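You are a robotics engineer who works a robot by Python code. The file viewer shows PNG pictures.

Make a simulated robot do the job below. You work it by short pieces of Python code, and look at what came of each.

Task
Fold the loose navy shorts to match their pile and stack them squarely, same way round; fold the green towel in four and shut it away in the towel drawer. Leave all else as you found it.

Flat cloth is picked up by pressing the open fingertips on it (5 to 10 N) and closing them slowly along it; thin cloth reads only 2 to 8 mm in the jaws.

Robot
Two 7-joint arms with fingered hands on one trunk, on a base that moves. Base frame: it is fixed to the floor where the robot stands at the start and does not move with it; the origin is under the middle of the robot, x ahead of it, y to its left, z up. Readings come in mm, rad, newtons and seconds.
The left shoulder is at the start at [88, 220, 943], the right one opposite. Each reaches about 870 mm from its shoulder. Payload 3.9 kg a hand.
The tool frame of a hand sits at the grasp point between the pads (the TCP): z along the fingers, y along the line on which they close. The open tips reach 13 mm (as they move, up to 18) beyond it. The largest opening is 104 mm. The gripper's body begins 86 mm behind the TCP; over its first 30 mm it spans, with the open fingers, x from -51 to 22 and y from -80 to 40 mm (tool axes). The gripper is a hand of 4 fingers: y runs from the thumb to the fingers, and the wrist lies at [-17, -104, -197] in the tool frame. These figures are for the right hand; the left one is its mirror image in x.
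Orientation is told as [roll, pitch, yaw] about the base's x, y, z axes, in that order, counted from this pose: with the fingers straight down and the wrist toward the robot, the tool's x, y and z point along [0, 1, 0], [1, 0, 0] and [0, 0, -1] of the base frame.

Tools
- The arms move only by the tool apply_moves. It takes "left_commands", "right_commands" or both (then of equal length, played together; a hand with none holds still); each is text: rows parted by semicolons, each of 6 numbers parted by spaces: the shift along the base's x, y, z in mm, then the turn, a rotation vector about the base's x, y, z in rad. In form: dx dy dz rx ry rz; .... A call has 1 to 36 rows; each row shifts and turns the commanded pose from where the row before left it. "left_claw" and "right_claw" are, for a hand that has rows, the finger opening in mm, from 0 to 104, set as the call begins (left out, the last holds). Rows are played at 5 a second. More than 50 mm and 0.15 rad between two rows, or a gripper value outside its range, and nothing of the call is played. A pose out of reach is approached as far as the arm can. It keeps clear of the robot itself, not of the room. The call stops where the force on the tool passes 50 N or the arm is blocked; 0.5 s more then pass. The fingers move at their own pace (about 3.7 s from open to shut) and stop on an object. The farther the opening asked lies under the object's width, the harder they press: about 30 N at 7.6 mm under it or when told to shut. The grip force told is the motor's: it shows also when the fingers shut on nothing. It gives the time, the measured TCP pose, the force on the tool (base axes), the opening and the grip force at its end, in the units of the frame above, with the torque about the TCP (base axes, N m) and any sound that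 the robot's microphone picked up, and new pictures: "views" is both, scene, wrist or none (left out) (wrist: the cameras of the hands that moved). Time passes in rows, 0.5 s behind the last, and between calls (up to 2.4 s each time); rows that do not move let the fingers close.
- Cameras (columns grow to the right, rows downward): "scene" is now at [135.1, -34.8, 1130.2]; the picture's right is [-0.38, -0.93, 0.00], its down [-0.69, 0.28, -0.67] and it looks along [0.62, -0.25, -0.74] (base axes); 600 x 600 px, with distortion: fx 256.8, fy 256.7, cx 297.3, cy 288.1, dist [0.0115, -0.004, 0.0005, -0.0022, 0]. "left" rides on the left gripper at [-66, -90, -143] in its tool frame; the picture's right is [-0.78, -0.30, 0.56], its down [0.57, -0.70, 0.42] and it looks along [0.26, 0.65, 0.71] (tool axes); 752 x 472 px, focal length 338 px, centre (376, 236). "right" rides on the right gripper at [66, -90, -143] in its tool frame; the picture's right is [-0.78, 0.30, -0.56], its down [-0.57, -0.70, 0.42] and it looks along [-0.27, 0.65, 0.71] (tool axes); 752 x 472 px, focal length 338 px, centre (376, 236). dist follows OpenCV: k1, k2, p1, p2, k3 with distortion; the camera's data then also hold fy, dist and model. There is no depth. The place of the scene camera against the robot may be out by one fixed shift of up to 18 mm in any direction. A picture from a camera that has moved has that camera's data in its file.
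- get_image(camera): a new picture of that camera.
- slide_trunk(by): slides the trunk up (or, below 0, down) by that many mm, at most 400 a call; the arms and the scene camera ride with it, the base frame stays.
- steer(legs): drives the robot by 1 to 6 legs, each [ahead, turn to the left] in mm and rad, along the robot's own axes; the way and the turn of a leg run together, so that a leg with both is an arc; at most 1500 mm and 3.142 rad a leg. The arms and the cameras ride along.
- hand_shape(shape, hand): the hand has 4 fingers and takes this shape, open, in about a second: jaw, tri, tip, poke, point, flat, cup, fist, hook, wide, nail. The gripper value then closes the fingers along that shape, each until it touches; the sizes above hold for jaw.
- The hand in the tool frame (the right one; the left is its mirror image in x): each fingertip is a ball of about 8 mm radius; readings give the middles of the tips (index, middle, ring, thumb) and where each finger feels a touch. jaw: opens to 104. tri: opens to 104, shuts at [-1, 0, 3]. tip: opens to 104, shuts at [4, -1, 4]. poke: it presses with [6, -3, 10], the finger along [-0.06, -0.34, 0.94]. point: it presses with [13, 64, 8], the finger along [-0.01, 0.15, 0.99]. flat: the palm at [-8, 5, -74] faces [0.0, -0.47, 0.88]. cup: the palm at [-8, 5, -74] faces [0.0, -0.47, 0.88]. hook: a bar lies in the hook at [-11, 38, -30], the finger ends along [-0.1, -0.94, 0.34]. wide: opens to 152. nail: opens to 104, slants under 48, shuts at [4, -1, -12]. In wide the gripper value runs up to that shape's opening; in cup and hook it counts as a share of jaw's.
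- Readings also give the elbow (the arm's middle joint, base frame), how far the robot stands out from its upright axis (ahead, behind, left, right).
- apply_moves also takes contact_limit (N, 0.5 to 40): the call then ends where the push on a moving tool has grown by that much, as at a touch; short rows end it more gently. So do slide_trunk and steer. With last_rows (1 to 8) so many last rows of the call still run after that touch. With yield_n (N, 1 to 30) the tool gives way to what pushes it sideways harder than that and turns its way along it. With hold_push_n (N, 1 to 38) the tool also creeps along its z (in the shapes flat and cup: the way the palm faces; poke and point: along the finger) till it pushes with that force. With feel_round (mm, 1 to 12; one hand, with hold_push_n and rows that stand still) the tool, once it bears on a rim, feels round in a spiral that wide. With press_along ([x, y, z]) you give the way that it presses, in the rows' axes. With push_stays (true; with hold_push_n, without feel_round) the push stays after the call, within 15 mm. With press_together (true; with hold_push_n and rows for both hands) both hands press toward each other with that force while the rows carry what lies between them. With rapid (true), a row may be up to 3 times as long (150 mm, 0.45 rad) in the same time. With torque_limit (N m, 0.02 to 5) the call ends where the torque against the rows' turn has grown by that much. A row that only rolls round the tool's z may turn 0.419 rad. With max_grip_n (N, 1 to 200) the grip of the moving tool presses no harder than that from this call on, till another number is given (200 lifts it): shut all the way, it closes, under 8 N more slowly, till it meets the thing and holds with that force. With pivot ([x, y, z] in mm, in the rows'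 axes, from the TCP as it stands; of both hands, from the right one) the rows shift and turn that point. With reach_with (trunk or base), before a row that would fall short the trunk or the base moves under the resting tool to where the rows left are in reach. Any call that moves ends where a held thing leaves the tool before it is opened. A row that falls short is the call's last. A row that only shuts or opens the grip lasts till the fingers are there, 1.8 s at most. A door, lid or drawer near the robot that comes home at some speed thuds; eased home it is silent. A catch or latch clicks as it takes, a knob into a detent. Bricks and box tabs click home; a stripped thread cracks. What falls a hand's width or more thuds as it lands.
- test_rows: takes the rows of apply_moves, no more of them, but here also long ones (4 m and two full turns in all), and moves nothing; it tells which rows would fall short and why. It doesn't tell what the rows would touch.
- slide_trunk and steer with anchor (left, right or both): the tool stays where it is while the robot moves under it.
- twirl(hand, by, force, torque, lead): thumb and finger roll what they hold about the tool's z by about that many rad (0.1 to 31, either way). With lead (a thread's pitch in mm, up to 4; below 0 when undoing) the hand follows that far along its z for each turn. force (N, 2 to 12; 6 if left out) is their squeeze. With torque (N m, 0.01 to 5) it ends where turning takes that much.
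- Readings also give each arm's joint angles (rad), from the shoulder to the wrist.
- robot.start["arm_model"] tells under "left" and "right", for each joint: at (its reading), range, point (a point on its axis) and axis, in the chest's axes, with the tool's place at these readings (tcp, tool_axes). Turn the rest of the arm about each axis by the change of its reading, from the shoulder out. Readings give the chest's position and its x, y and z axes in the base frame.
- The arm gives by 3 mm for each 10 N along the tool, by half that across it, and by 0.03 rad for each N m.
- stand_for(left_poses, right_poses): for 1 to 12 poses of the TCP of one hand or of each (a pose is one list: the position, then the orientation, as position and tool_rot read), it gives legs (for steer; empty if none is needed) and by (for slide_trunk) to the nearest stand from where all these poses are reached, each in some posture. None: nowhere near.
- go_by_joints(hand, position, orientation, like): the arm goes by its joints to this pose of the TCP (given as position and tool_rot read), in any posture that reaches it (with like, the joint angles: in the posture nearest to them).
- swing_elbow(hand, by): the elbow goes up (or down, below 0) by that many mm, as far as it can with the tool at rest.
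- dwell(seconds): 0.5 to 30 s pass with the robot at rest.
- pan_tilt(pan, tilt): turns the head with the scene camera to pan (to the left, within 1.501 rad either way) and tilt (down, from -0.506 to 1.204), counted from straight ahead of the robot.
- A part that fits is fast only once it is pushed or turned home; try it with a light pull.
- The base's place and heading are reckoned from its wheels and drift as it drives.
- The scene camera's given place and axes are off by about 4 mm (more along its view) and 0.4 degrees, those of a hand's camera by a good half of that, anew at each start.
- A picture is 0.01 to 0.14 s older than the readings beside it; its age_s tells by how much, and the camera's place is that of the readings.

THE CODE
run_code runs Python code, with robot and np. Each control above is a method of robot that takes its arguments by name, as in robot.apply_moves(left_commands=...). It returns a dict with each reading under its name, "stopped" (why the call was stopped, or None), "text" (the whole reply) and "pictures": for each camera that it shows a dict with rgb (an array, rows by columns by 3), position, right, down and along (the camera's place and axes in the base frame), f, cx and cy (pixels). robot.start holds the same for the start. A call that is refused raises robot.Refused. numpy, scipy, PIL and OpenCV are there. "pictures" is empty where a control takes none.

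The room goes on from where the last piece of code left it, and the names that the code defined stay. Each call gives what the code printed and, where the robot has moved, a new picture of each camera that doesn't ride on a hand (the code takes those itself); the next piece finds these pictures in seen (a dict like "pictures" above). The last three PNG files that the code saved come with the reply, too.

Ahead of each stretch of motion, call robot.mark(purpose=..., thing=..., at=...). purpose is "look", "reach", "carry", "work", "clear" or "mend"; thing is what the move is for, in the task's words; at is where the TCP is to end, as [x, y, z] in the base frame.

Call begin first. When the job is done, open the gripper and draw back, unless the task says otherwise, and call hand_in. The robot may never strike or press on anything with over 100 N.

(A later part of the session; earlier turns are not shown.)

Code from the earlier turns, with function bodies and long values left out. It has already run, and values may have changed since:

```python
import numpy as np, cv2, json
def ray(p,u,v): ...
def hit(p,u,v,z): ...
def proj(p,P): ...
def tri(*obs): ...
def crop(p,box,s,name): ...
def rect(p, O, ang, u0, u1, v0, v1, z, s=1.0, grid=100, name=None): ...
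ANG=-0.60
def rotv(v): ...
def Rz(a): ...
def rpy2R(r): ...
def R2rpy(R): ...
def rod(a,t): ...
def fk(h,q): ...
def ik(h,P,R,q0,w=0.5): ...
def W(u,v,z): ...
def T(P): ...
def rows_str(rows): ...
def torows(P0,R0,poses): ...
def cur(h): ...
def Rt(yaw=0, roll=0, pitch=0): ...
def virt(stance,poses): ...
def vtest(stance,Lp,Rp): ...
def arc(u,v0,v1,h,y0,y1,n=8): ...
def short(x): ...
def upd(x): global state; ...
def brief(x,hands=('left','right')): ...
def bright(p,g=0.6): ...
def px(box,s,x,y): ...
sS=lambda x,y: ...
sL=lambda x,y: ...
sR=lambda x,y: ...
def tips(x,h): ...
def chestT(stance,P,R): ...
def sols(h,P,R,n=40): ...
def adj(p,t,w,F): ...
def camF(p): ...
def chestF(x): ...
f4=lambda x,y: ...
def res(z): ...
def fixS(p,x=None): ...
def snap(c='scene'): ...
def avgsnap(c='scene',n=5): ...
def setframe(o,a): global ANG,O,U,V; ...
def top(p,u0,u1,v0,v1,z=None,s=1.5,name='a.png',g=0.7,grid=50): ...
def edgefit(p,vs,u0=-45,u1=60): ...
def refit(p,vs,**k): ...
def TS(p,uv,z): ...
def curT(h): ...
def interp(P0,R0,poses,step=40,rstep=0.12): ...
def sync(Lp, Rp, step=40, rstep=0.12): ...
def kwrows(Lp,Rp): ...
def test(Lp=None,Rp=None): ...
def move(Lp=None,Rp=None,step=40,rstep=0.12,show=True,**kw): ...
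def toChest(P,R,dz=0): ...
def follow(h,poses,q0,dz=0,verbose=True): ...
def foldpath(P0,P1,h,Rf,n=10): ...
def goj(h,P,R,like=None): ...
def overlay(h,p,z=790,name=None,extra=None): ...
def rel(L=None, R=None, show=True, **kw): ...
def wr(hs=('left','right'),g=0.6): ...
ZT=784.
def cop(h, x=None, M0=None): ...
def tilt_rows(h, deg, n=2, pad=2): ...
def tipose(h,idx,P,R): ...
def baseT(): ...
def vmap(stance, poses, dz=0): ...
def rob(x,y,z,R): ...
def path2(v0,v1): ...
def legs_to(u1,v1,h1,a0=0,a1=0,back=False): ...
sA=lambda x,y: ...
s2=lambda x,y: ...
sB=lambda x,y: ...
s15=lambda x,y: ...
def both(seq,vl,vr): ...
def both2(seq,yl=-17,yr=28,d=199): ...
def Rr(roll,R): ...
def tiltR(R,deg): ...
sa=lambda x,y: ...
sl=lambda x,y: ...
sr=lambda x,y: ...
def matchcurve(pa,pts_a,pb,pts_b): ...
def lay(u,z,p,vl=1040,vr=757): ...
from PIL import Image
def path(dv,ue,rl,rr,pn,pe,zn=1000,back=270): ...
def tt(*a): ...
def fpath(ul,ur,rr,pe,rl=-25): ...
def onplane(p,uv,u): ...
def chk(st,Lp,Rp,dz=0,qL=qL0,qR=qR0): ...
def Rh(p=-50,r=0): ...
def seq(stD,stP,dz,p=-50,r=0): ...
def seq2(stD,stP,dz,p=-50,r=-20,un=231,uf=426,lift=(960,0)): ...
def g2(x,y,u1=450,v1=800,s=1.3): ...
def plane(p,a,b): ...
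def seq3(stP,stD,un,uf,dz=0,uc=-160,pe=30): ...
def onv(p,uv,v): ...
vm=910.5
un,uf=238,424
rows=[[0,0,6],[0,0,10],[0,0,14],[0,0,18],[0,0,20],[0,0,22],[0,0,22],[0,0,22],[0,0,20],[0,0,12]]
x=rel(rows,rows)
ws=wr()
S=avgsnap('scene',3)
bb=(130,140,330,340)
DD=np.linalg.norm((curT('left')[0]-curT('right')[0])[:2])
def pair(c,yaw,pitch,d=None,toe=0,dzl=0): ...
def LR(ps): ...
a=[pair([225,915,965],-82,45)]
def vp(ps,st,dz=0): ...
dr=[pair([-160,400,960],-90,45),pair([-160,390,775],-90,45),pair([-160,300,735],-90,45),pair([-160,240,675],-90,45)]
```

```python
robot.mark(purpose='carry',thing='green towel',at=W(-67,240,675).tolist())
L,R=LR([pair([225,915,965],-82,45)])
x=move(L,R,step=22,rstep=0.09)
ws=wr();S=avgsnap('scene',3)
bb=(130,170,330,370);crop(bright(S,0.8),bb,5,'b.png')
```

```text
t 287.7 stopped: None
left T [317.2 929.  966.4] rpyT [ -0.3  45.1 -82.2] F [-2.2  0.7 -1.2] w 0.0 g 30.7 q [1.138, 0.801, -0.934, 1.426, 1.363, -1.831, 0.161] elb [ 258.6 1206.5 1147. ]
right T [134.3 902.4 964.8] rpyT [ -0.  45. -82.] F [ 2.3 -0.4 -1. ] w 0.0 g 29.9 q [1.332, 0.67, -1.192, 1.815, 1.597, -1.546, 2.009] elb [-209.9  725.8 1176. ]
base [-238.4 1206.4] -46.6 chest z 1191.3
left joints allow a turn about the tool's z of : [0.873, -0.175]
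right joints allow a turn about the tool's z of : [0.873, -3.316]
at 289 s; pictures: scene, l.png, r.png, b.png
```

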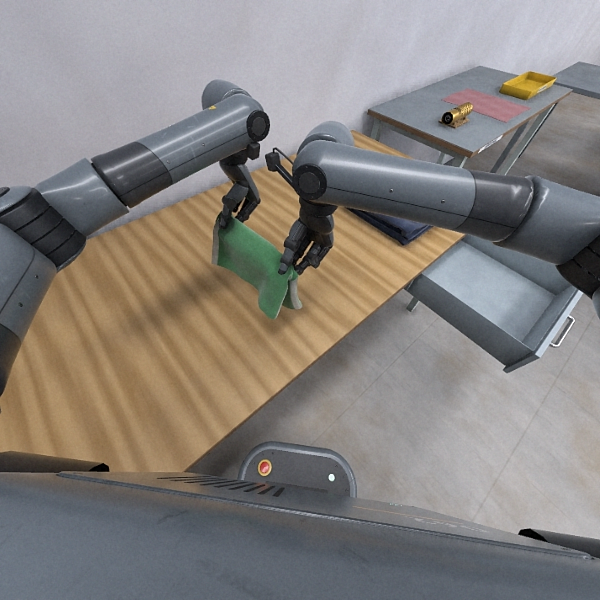

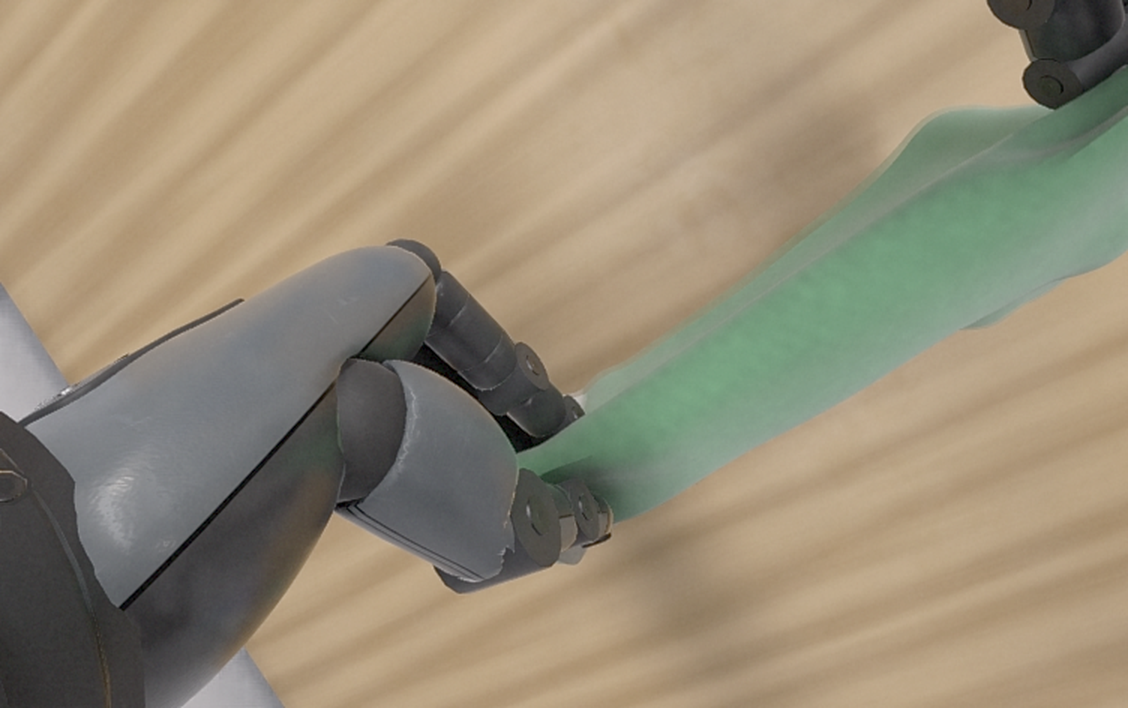

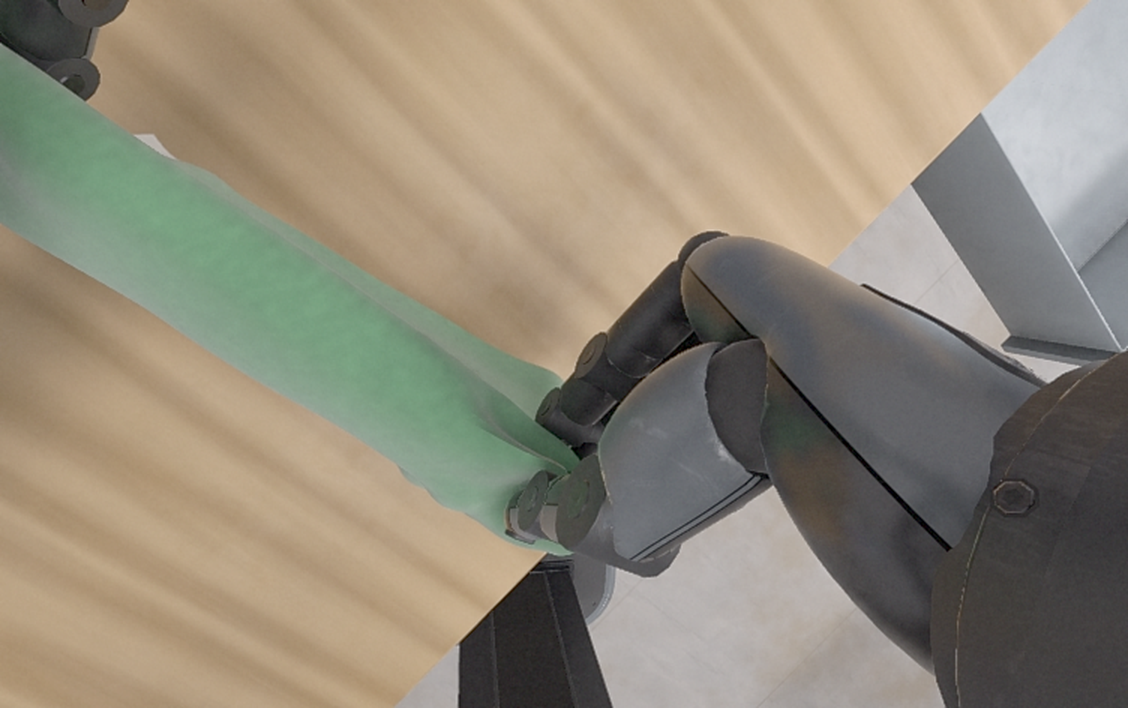

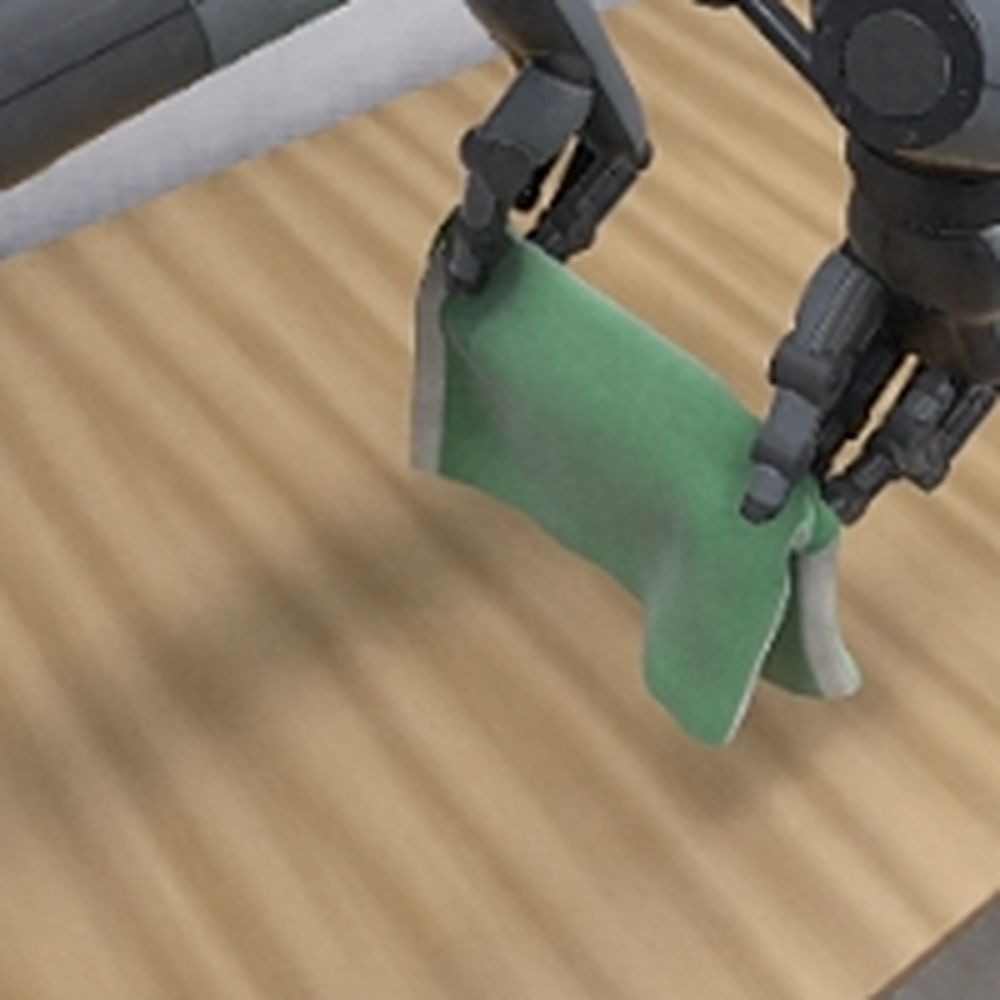

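```python
c=(curT('left')[0]+curT('right')[0])/2;Rl=Rz(np.radians(82))
f=lambda P:(Rl@(P-c)).round(0)
print('forward,left,up of B edge',[f(TS(ws['left'],s15(*q),843)) for q in [(585,395),(700,315),(800,235),(880,165),(940,112),(1040,105)]],[f(TS(ws['right'],s15(*q),843)) for q in [(155,134),(215,178),(400,300),(555,375)]])
print('B far corner',f(tt((ws['left'],*s15(583,392)),(ws['right'],*s15(155,134)))[0]))
for name,q in [('A far',(412,465)),('A mid',(560,545)),('A near',(725,745)),('B near',(858,690))]:
    print(name,[f(TS(S,px(bb,5,*q),z)) for z in (840,850,860)])
b4=(400,220,600,390);crop(bright(Sprev if 'Sprev' in globals() else S,0.8),b4,6,'b.png')
```

```text
forward,left,up of B edge [array([  -3.,  110., -123.]), array([  -3.,   29., -123.]), array([   1.,  -35., -123.]), array([   6.,  -83., -123.]), array([  10., -116., -123.]), array([ -15., -150., -123.])] [array([  -6.,  119., -123.]), array([  -7.,   89., -123.]), array([  -4.,  -14., -123.]), array([  11., -109., -123.])]
B far corner [  3.  97. -79.]
A far [array([ -48.,  146., -126.]), array([ -52.,  137., -116.]), array([ -55.,  128., -106.])]
A mid [array([ -30.,   46., -126.]), array([ -34.,   38., -116.]), array([ -38.,   31., -106.])]
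A near [array([ -56., -100., -126.]), array([ -59., -104., -116.]), array([ -63., -109., -106.])]
B near [array([   8., -126., -126.]), array([   3., -130., -116.]), array([  -1., -134., -106.])]
at 289 s; pictures: b.png
```

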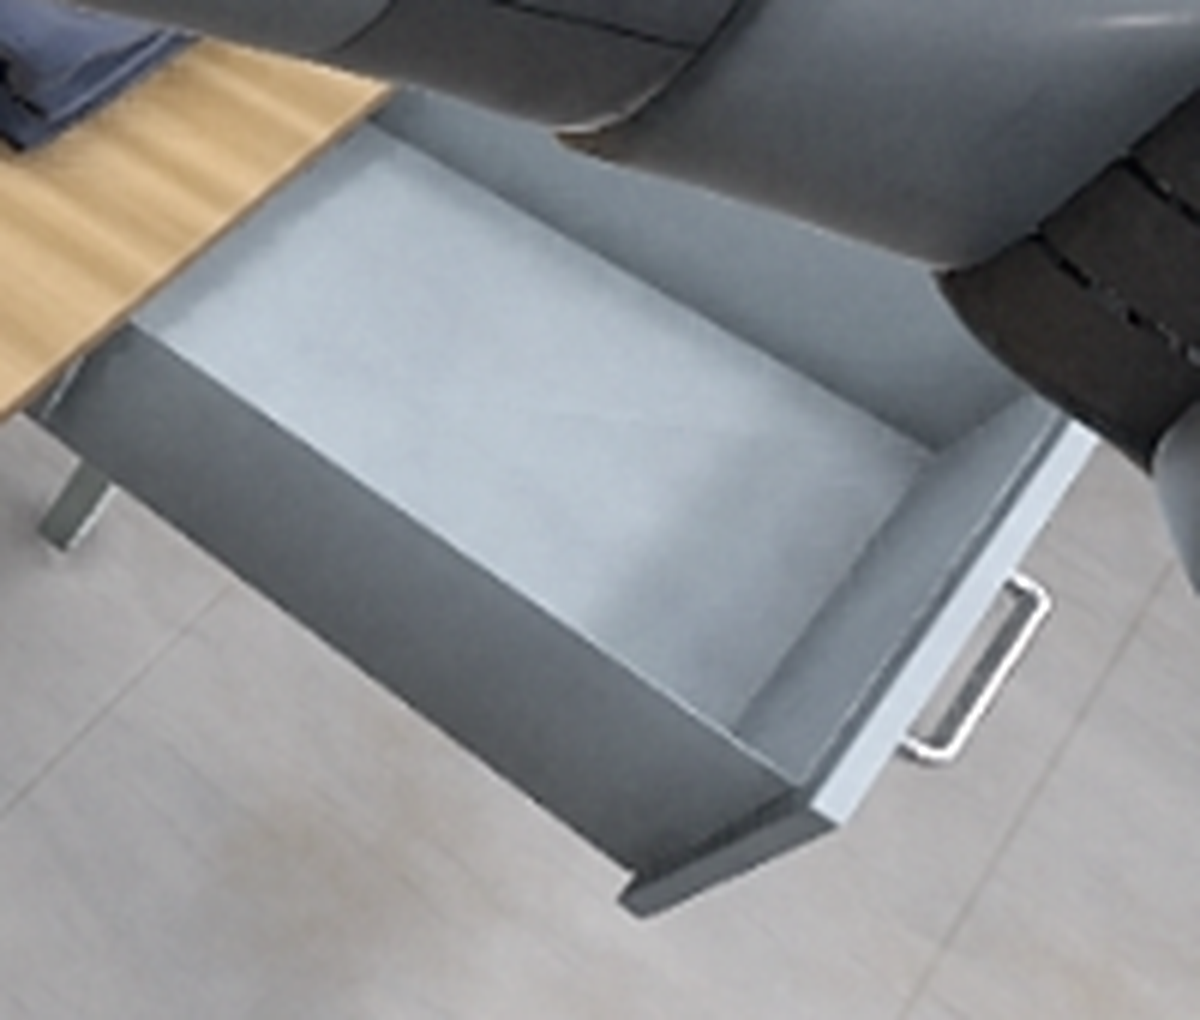

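```python
for v in (116,121,126): print('floor corner',onv(S,px(b4,6,937,455),v),onv(S,px(b4,6,370,125),v))
for v in (482,487): print('near wall top',onv(S,px(b4,6,797,783),v),'bottom',onv(S,px(b4,6,637,872),v))
for v in (501,): print('front',onv(S,px(b4,6,838,823),v),onv(S,px(b4,6,641,918),v))
stD=(-200,805,-84.6)
dr=[pair([-159,385,950],-90,45),pair([-159,405,785],-90,45),pair([-159,350,762],-90,45),pair([-159,250,680],-90,40)]
Lv,Rv=vp(dr,stD)
c1=(Lv[0][0]+Rv[0][0])/2;y1=-90+baseT()[2]-stD[2];print(c1,y1)
c0=(curT('left')[0]+curT('right')[0])/2
ps=[pair(c0+(c1-c0)*s,-82+(y1+82)*s,45) for s in np.linspace(0,1,7)[1:]]
L,R=LR(ps)
t=test(L+Lv[1:],R+Rv[1:])
if not short(t):
    robot.mark(purpose='carry',thing='green towel',at=W(-67,250,680).tolist())
    x=move(L,R,step=45,rstep=0.14)
    u0,v0,h0=baseT()
    x=upd(robot.steer(legs=[[0,float(np.radians(stD[2]-h0))],[float(np.hypot(stD[0]-u0,stD[1]-v0)),0]]));brief(x)
    S=avgsnap('scene',4);ws=wr()
    Image.fromarray(bright(S,0.8)['rgb']).resize((1200,1200),Image.LANCZOS).save('s.png')
```

```text
floor corner [-324.7  116.   645.9] [ 20.3 116.  643.7]
floor corner [-323.8  121.   649.5] [ 19.5 121.  647.3]
floor corner [-322.8  126.   653.2] [ 18.7 126.  651. ]
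near wall top [-325.6  482.   746.5] bottom [-328.2  482.   640.8]
near wall top [-324.1  487.   751.4] bottom [-326.6  487.   646.7]
front [-339.2  501.   760.4] [-340.  501.  639.]
[ 52.4 900.6 950. ] -52.01406298067948
test: ok
t 291.2 stopped: None
left T [125.2 957.6 950.3] rpyT [  0.4  45.1 -51.8] F [-1.8  0.  -0.1] w 0.0 g 29.9 q [1.037, 0.951, -0.995, 2.08, 1.518, -1.733, 1.196] elb [ 267.7 1256.8 1141. ]
right T [-22.1 842.8 949.6] rpyT [ -0.2  44.7 -52.2] F [ 2.6  1.1 -1.2] w 0.0 g 29.6 q [1.164, 1.098, -1.154, 2.185, 1.614, -1.56, 1.408] elb [-336.9  698.2 1185.9]
base [-238.4 1206.4] -46.6 chest z 1191.3
left joints allow a turn about the tool's z of : [2.443, -0.698]
right joints allow a turn about the tool's z of : [0.698, -2.793]
t 295.9 stopped: None
left T [-93.9 393.1 949.2] rpyT [  0.2  45.2 -92. ] F [-1.4  1.6  0.1] w 0.0 g 30.1 q [1.035, 0.949, -0.995, 2.079, 1.518, -1.731, 1.196] elb [ 208.   530.9 1140. ]
right T [-279.9  400.5  949.8] rpyT [ -0.2  45.  -92.2] F [ 2.5 -1.1 -1.6] w 0.0 g 30.6 q [1.164, 1.096, -1.152, 2.183, 1.62, -1.562, 1.405] elb [-613.8  492.4 1185.9]
base [-210.4  815.2] -86.5 chest z 1191.1
at 297 s; pictures: scene, l.png, r.png, s.png
```

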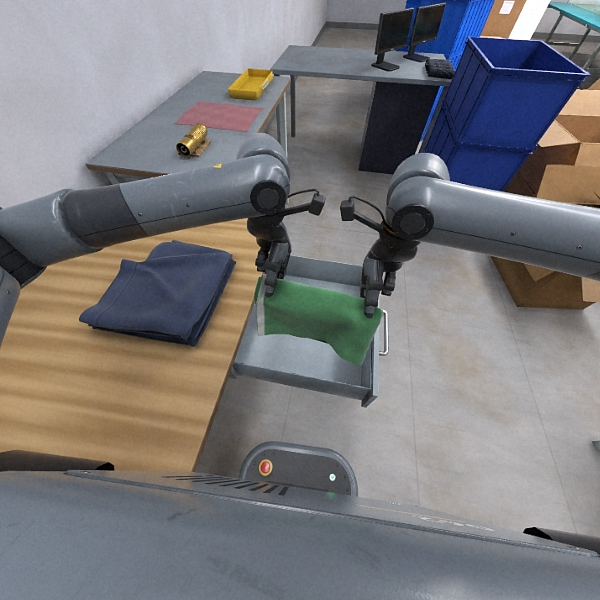

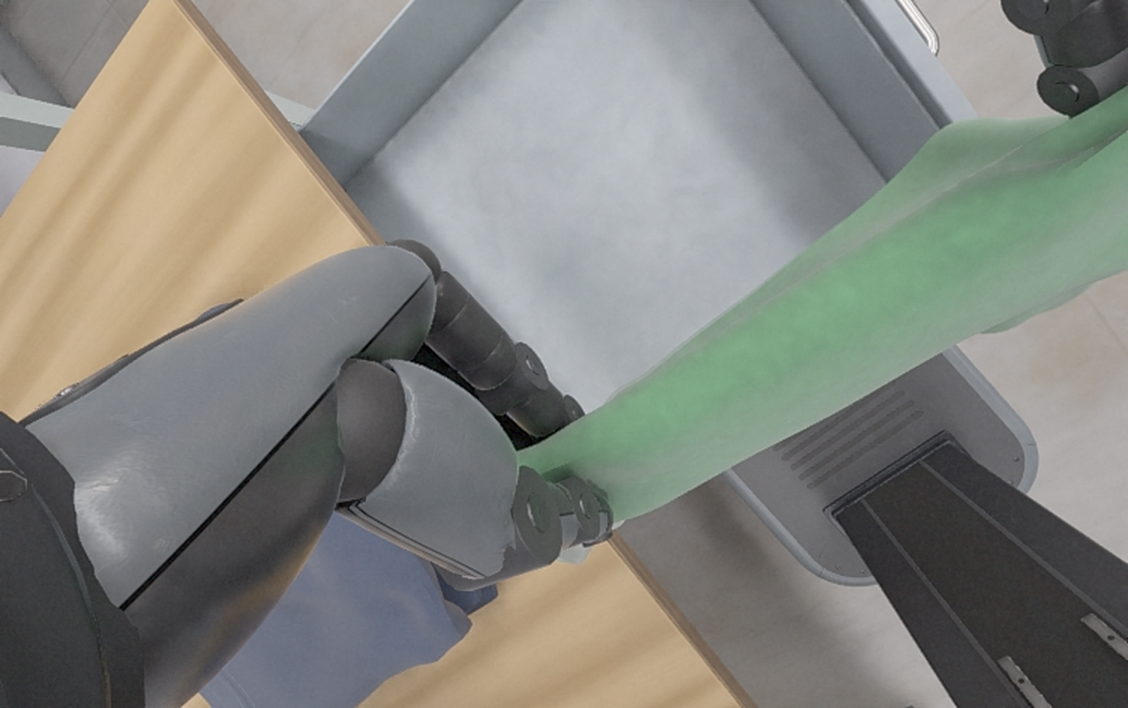

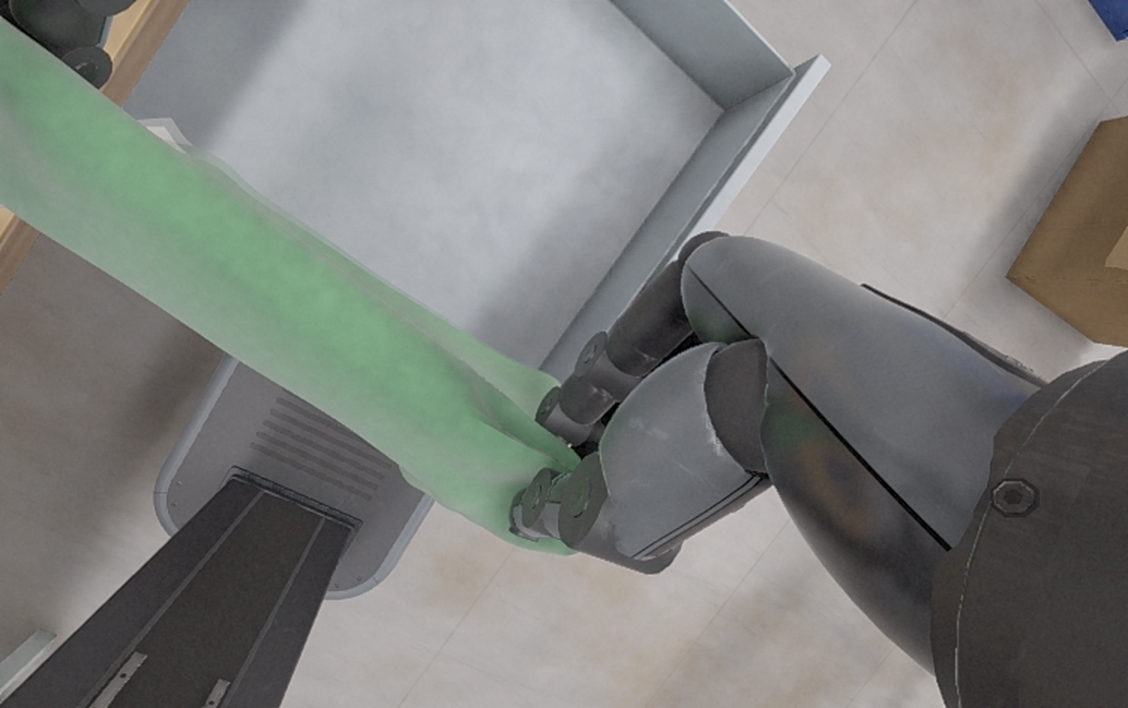

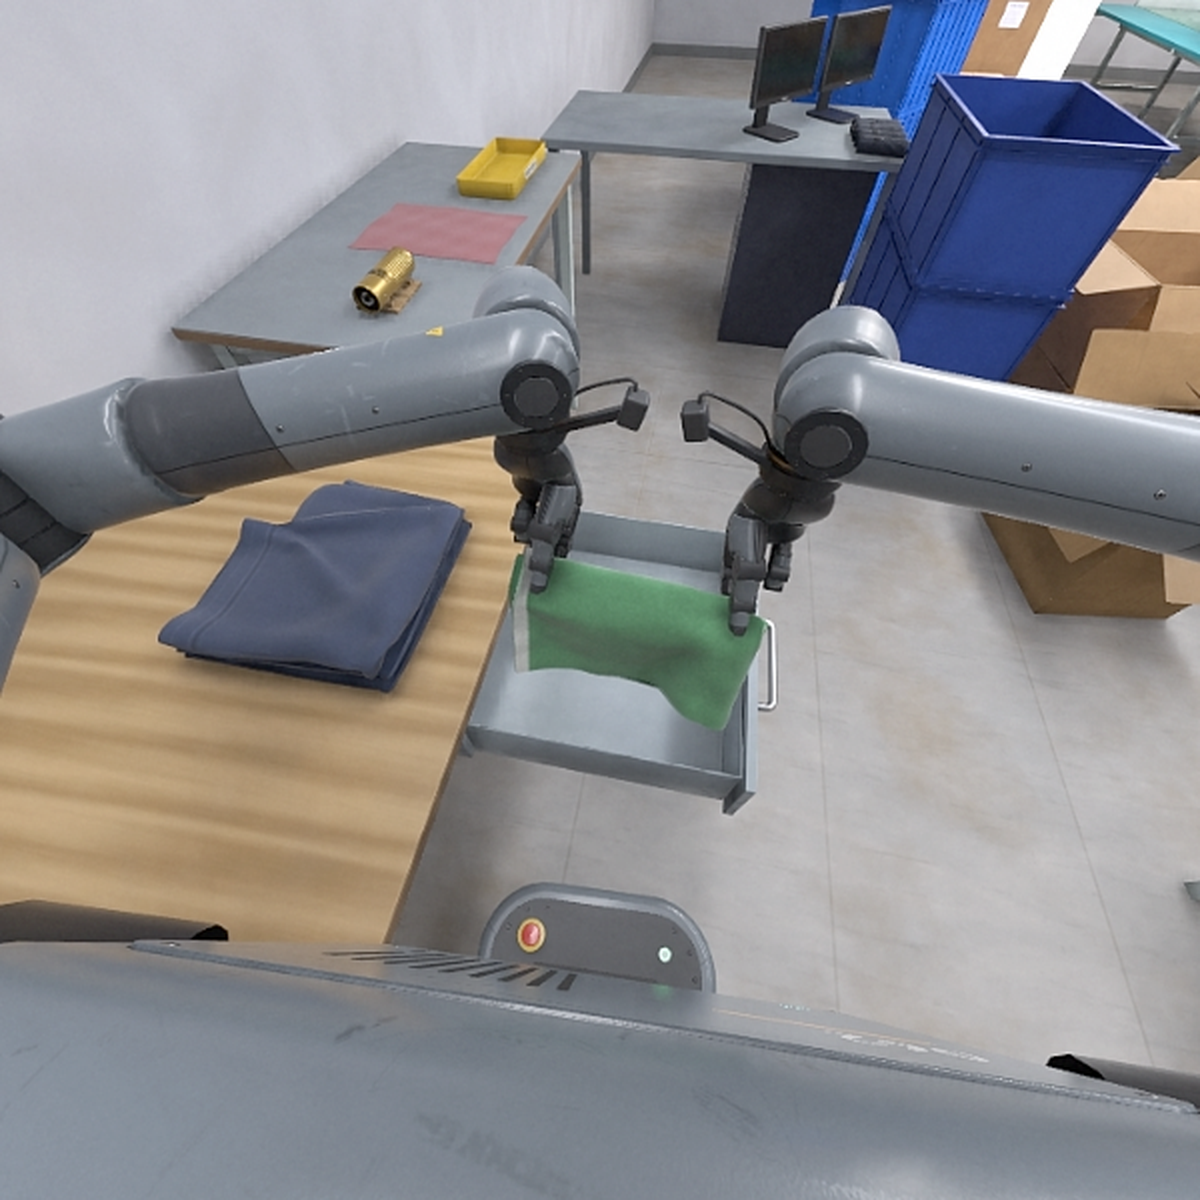

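```python
eL=[TS(ws['left'],s15(*q),ZT) for q in [(176,2),(280,124),(368,230),(625,565),(738,703)]]
print('edge L cam',eL)
eS=[TS(S,(x/2-.25,y/2-.25),ZT) for x,y in [(506,595),(470,700),(430,810),(388,935)]]
print('edge scene',eS)
print('front top R cam',[TS(ws['right'],s15(*q),760) for q in [(830,64),(712,228),(820,55)]])
print('front top scene',TS(S,(755/2-.25,795/2-.25),760),'near wall',TS(S,(469/2-.25,726/2-.25),748),TS(S,(739/2-.25,777/2-.25),748))
print('far wall top',TS(ws['right'],s15(793,72),748),TS(ws['right'],s15(728,2),748),TS(ws['left'],s15(300,128),748),TS(ws['left'],s15(410,2),748))
print('floor corner',[TS(ws['right'],s15(724,110),z) for z in (642,648,654)],[TS(ws['left'],s15(346,186),z) for z in (642,648,654)])
print('floor/front',[TS(ws['right'],s15(540,368),z) for z in (642,648,654)],[TS(ws['left'],s15(886,180),z) for z in (642,648,654)])
```

```text
edge L cam [array([-15.1,  18.4, 784. ]), array([-16.9, 125. , 784. ]), array([-17.1, 218.3, 784. ]), array([ -5. , 517.7, 784. ]), array([ -4.1, 650.8, 784. ])]
edge scene [array([-15.5, 315.1, 784. ]), array([-14.6, 466.6, 784. ]), array([-11.6, 589.4, 784. ]), array([-12.3, 697.4, 784. ])]
front top R cam [array([-350.1,  102.1,  760. ]), array([-349.3,  244.5,  760. ]), array([-340. ,  102.9,  760. ])]
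front top scene [-353.3  508.7  760. ] near wall [-12.5 485.9 748. ] [-338.2  488.9  748. ]
far wall top [-334.8  116.6  748. ] [-266.2  114.9  748. ] [-11.6 113.1 748. ] [-134.4  114.8  748. ]
floor corner [array([-335.7,  115.4,  642. ]), array([-334.2,  118.5,  648. ]), array([-332.6,  121.7,  654. ])] [array([ 33.5, 113.1, 642. ]), array([ 31. , 116.2, 648. ]), array([ 28.5, 119.3, 654. ])]
floor/front [array([-333.4,  413.1,  642. ]), array([-331.9,  412.5,  648. ]), array([-330.4,  411.8,  654. ])] [array([-333.4,  429.5,  642. ]), array([-331.2,  428.6,  648. ]), array([-329. ,  427.7,  654. ])]
at 297 s; pictures: none, as the robot has not moved
```

```python
setframe(W(-14,0,0),ANG);print(baseT())
uc=-160
ps1=[pair([uc,405,880],-90,45),pair([uc,412,800],-90,45),pair([uc,408,776],-90,45),pair([uc,372,764],-90,45),pair([uc,332,750],-90,45)]
ps2=[pair([uc,290,720],-90,43),pair([uc,250,680],-90,40)]
t=test(*LR(ps1+ps2))
if not short(t):
    x=move(*LR(ps1),step=22)
    S=avgsnap('scene',3);ws=wr()
    b5=(215,230,395,410);crop(bright(S,0.8),b5,6,'b.png')
```

```text
(np.float64(-196.3893055575902), np.float64(815.1595743856428), np.float64(-86.54922130129786))
test: ok
t 301.3 stopped: None
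left T [-67.9 332.3 750.1] rpyT [  0.2  44.8 -90.2] F [0.1 1.1 0.5] w 0.0 g 29.7 q [0.897, 0.682, -1.237, 1.543, 1.216, -1.412, 0.946] elb [ 168.3  524.9 1063.7]
right T [-252.2  332.2  750.5] rpyT [ -0.2  45.1 -90.2] F [ 1.4 -0.7 -0.9] w 0.0 g 30.1 q [1.0, 0.717, -1.384, 1.593, 1.316, -1.311, 1.136] elb [-527.2  471.9 1089. ]
base [-196.4  815.2] -86.5 chest z 1191.2
left joints allow a turn about the tool's z of : [1.396, -0.524]
right joints allow a turn about the tool's z of : [0.524, -1.745]
at 302 s; pictures: scene, l.png, r.png, b.png
```

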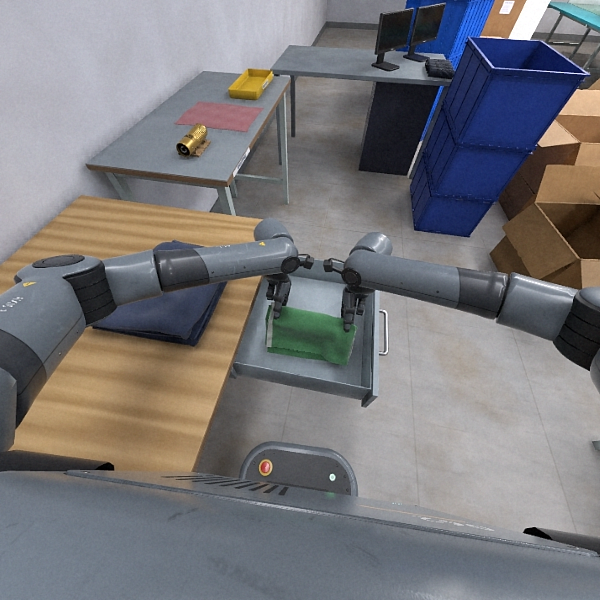

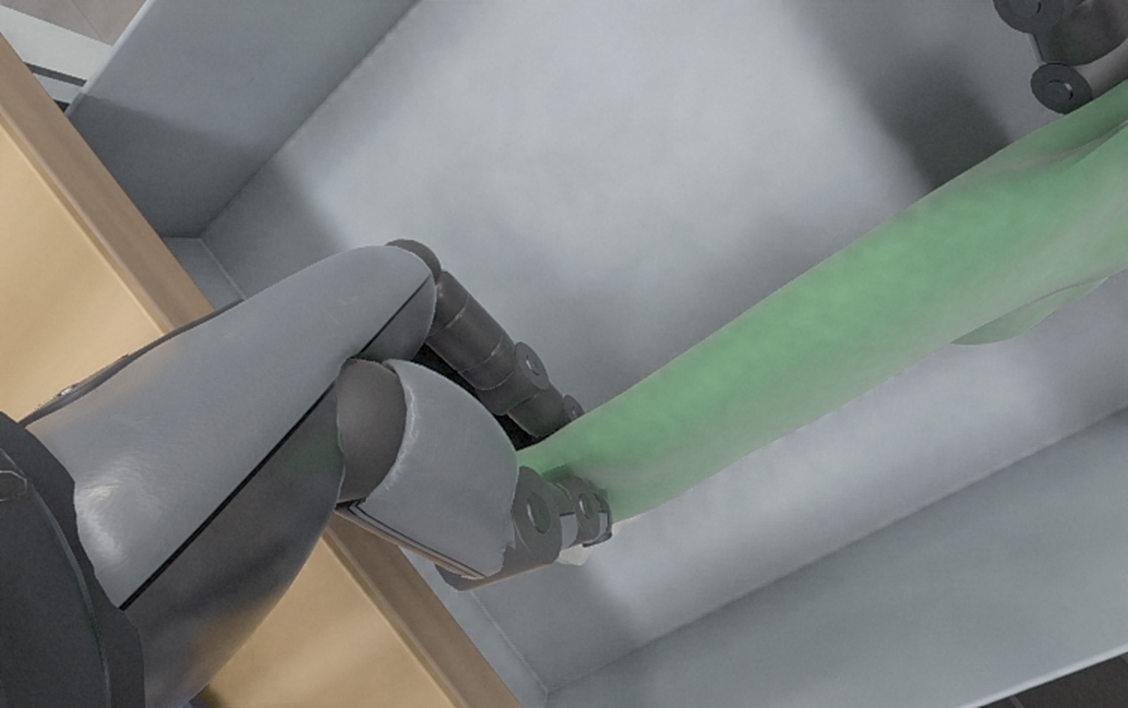

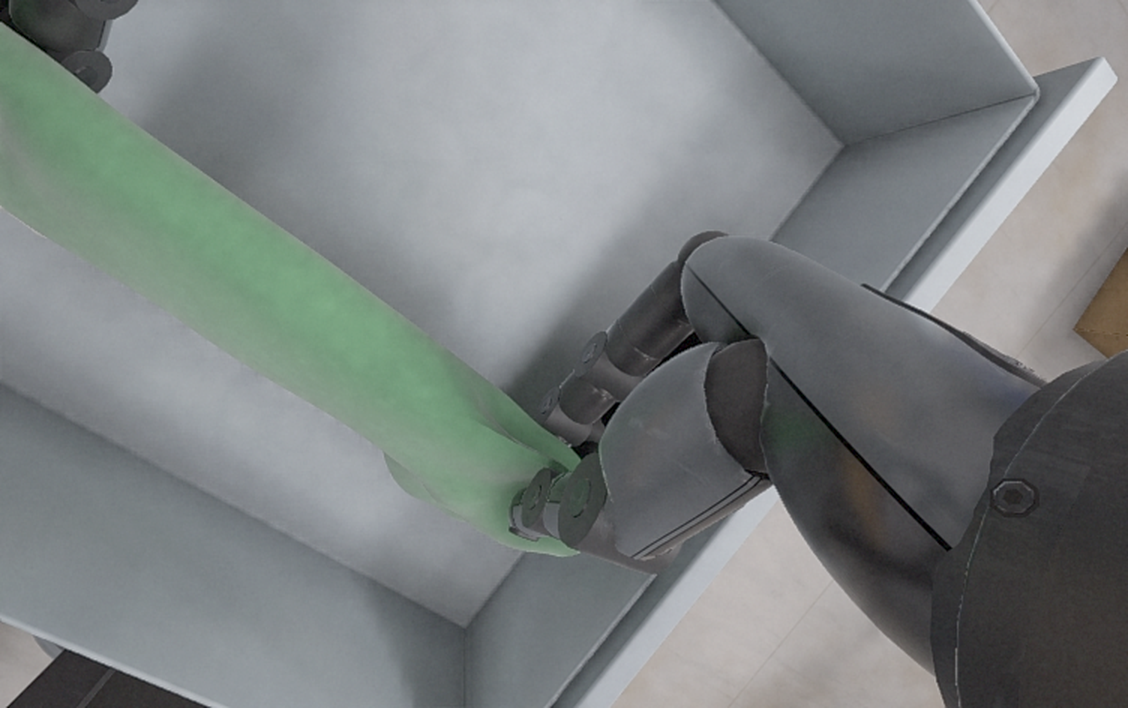

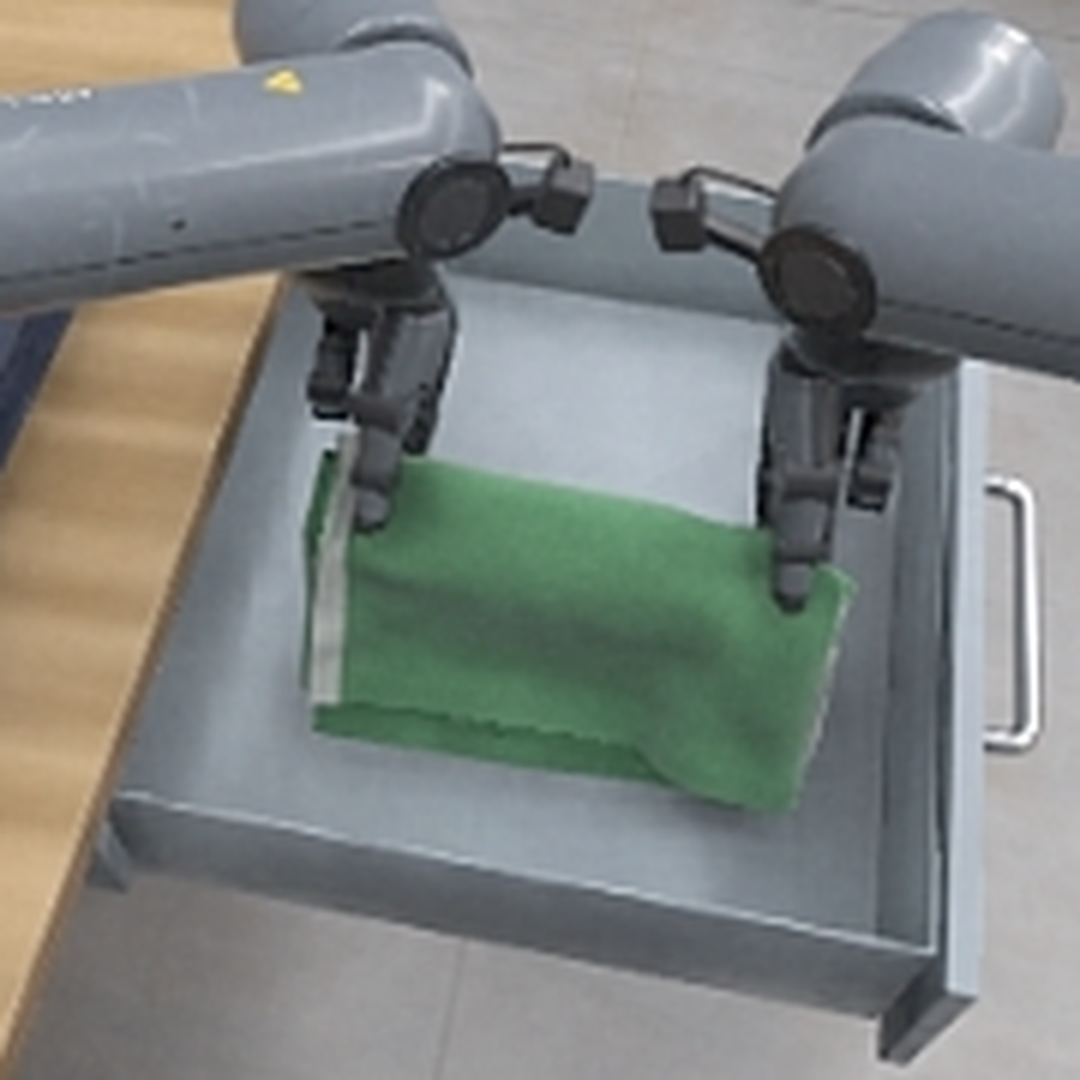

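```python
S=avgsnap('scene',8)
b6=(258,295,366,375);crop(bright(S,0.6),b6,11,'b.png')
print('B edge',[TS(S,px(b5,6,*q),650).round(0) for q in [(315,730),(480,765),(660,785)]])
print('A edge',[TS(S,px(b5,6,*q),657).round(0) for q in [(312,703),(400,705),(500,722),(640,747),(700,795),(790,810)]])
for z in (690,710,730): print('bulge',z,[TS(ws['left'],s15(*q),z).round(0) for q in [(660,510),(800,425),(950,345)]],[TS(ws['right'],s15(*q),z).round(0) for q in [(50,240),(200,340),(380,452)]])
print('A right corner',tt((ws['left'],*s15(952,343)),(ws['right'],*s15(386,456))))
print('floor corners',tt((ws['right'],*s15(843,146)),(S,*px(b5,6,905,345))) if 0 else '',[TS(ws['right'],s15(843,146),z).round(0) for z in(640,647,654)],[TS(ws['right'],s15(467,627),z).round(0) for z in(640,647,654)],[TS(ws['left'],s15(203,238),z).round(0) for z in(640,647,654)],[TS(ws['left'],s15(548,693),z).round(0) for z in(640,647,654)])
```

```text
B edge [array([-52., 407., 650.]), array([-134.,  410.,  650.]), array([-220.,  405.,  650.])]
A edge [array([-48., 397., 657.]), array([-91., 390., 657.]), array([-140.,  390.,  657.]), array([-208.,  391.,  657.]), array([-238.,  409.,  657.]), array([-280.,  409.,  657.])]
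bulge 690 [array([-63., 391., 690.]), array([-137.,  391.,  690.]), array([-202.,  395.,  690.])] [array([-63., 385., 690.]), array([-123.,  389.,  690.]), array([-207.,  391.,  690.])]
bulge 710 [array([-69., 383., 710.]), array([-137.,  383.,  710.]), array([-196.,  386.,  710.])] [array([-74., 377., 710.]), array([-128.,  381.,  710.]), array([-206.,  382.,  710.])]
bulge 730 [array([-76., 374., 730.]), array([-137.,  374.,  730.]), array([-190.,  377.,  730.])] [array([-85., 369., 730.]), array([-134.,  372.,  730.]), array([-204.,  374.,  730.])]
A right corner (array([-215.2,  410.2,  648.8]), [np.float64(1.7714439212969373), np.float64(1.771443921296976)])
floor corners  [array([-321.,  116.,  640.]), array([-317.,  120.,  647.]), array([-314.,  125.,  654.])] [array([-317.,  478.,  640.]), array([-314.,  474.,  647.]), array([-311.,  469.,  654.])] [array([ 82., 114., 640.]), array([ 77., 118., 647.]), array([ 71., 123., 654.])] [array([ 91., 479., 640.]), array([ 85., 474., 647.]), array([ 79., 470., 654.])]
at 302 s; pictures: b.png
```

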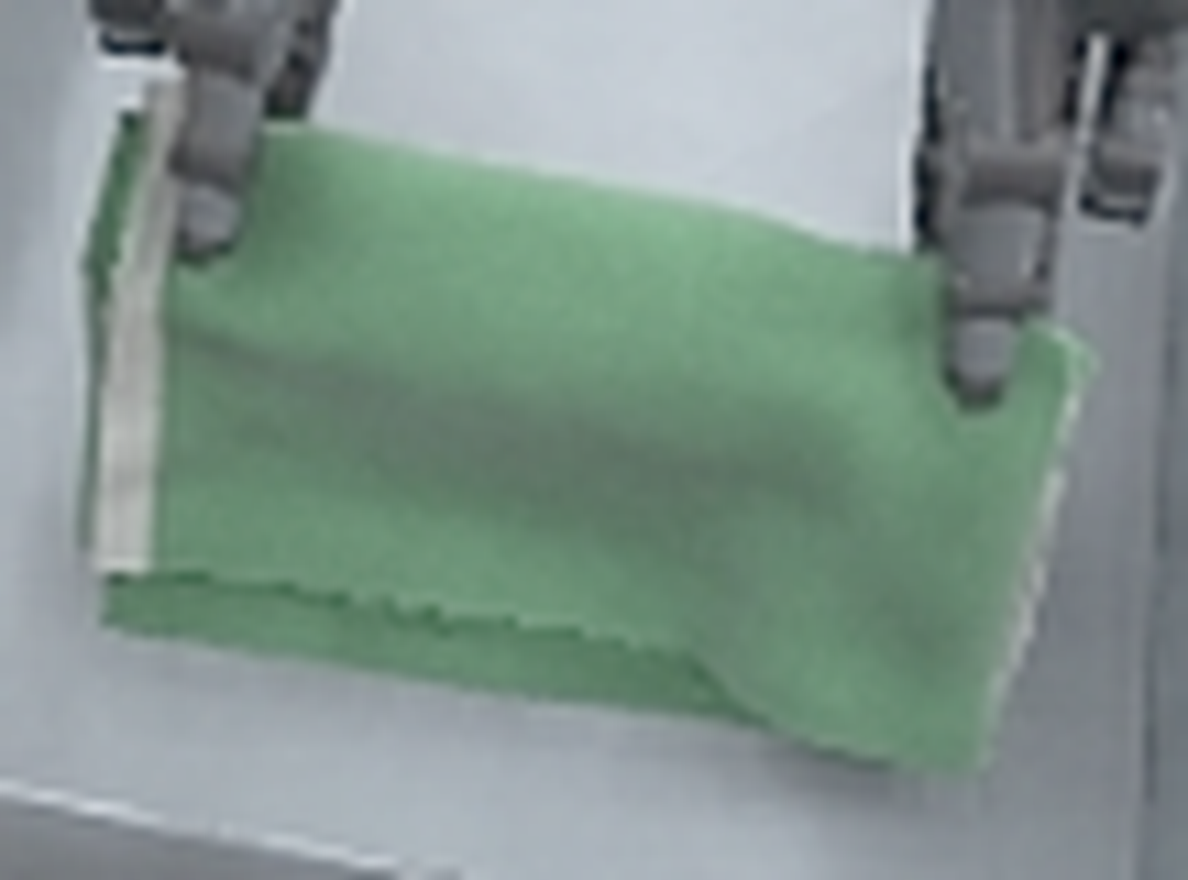

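```python
robot.mark(purpose='work',thing='green towel',at=W(-67,258,680).tolist())
ps2=[pair([uc,306,726],-90,45),pair([uc,278,698],-90,45),pair([uc,258,680],-90,45)]
t=test(*LR(ps2))
if not short(t):
    x=move(*LR(ps2),step=12,contact_limit=6)
    S=avgsnap('scene',5);ws=wr()
    b6=(250,265,380,385);crop(bright(S,0.7),b6,9,'b.png')
```

```text
test: ok
t 306.4 stopped: None
left T [-67.6 258.4 680.7] rpyT [ -0.1  45.4 -89.9] F [-0.8  1.3  0.6] w 0.0 g 30.5 q [0.998, 0.265, -1.264, 0.724, 1.285, -1.269, 0.576] elb [  49.7  493.5 1047. ]
right T [-252.4  258.3  679.4] rpyT [  0.1  44.7 -89.9] F [ 2.4 -0.7 -1. ] w 0.0 g 30.6 q [1.023, 0.368, -1.403, 0.906, 1.384, -1.203, 0.794] elb [-432.   462.  1057.1]
base [-196.4  815.2] -86.5 chest z 1191.4
left joints allow a turn about the tool's z of : [0.349, -0.349]
right joints allow a turn about the tool's z of : [0.524, -0.698]
at 306 s; pictures: scene, l.png, r.png, b.png
```

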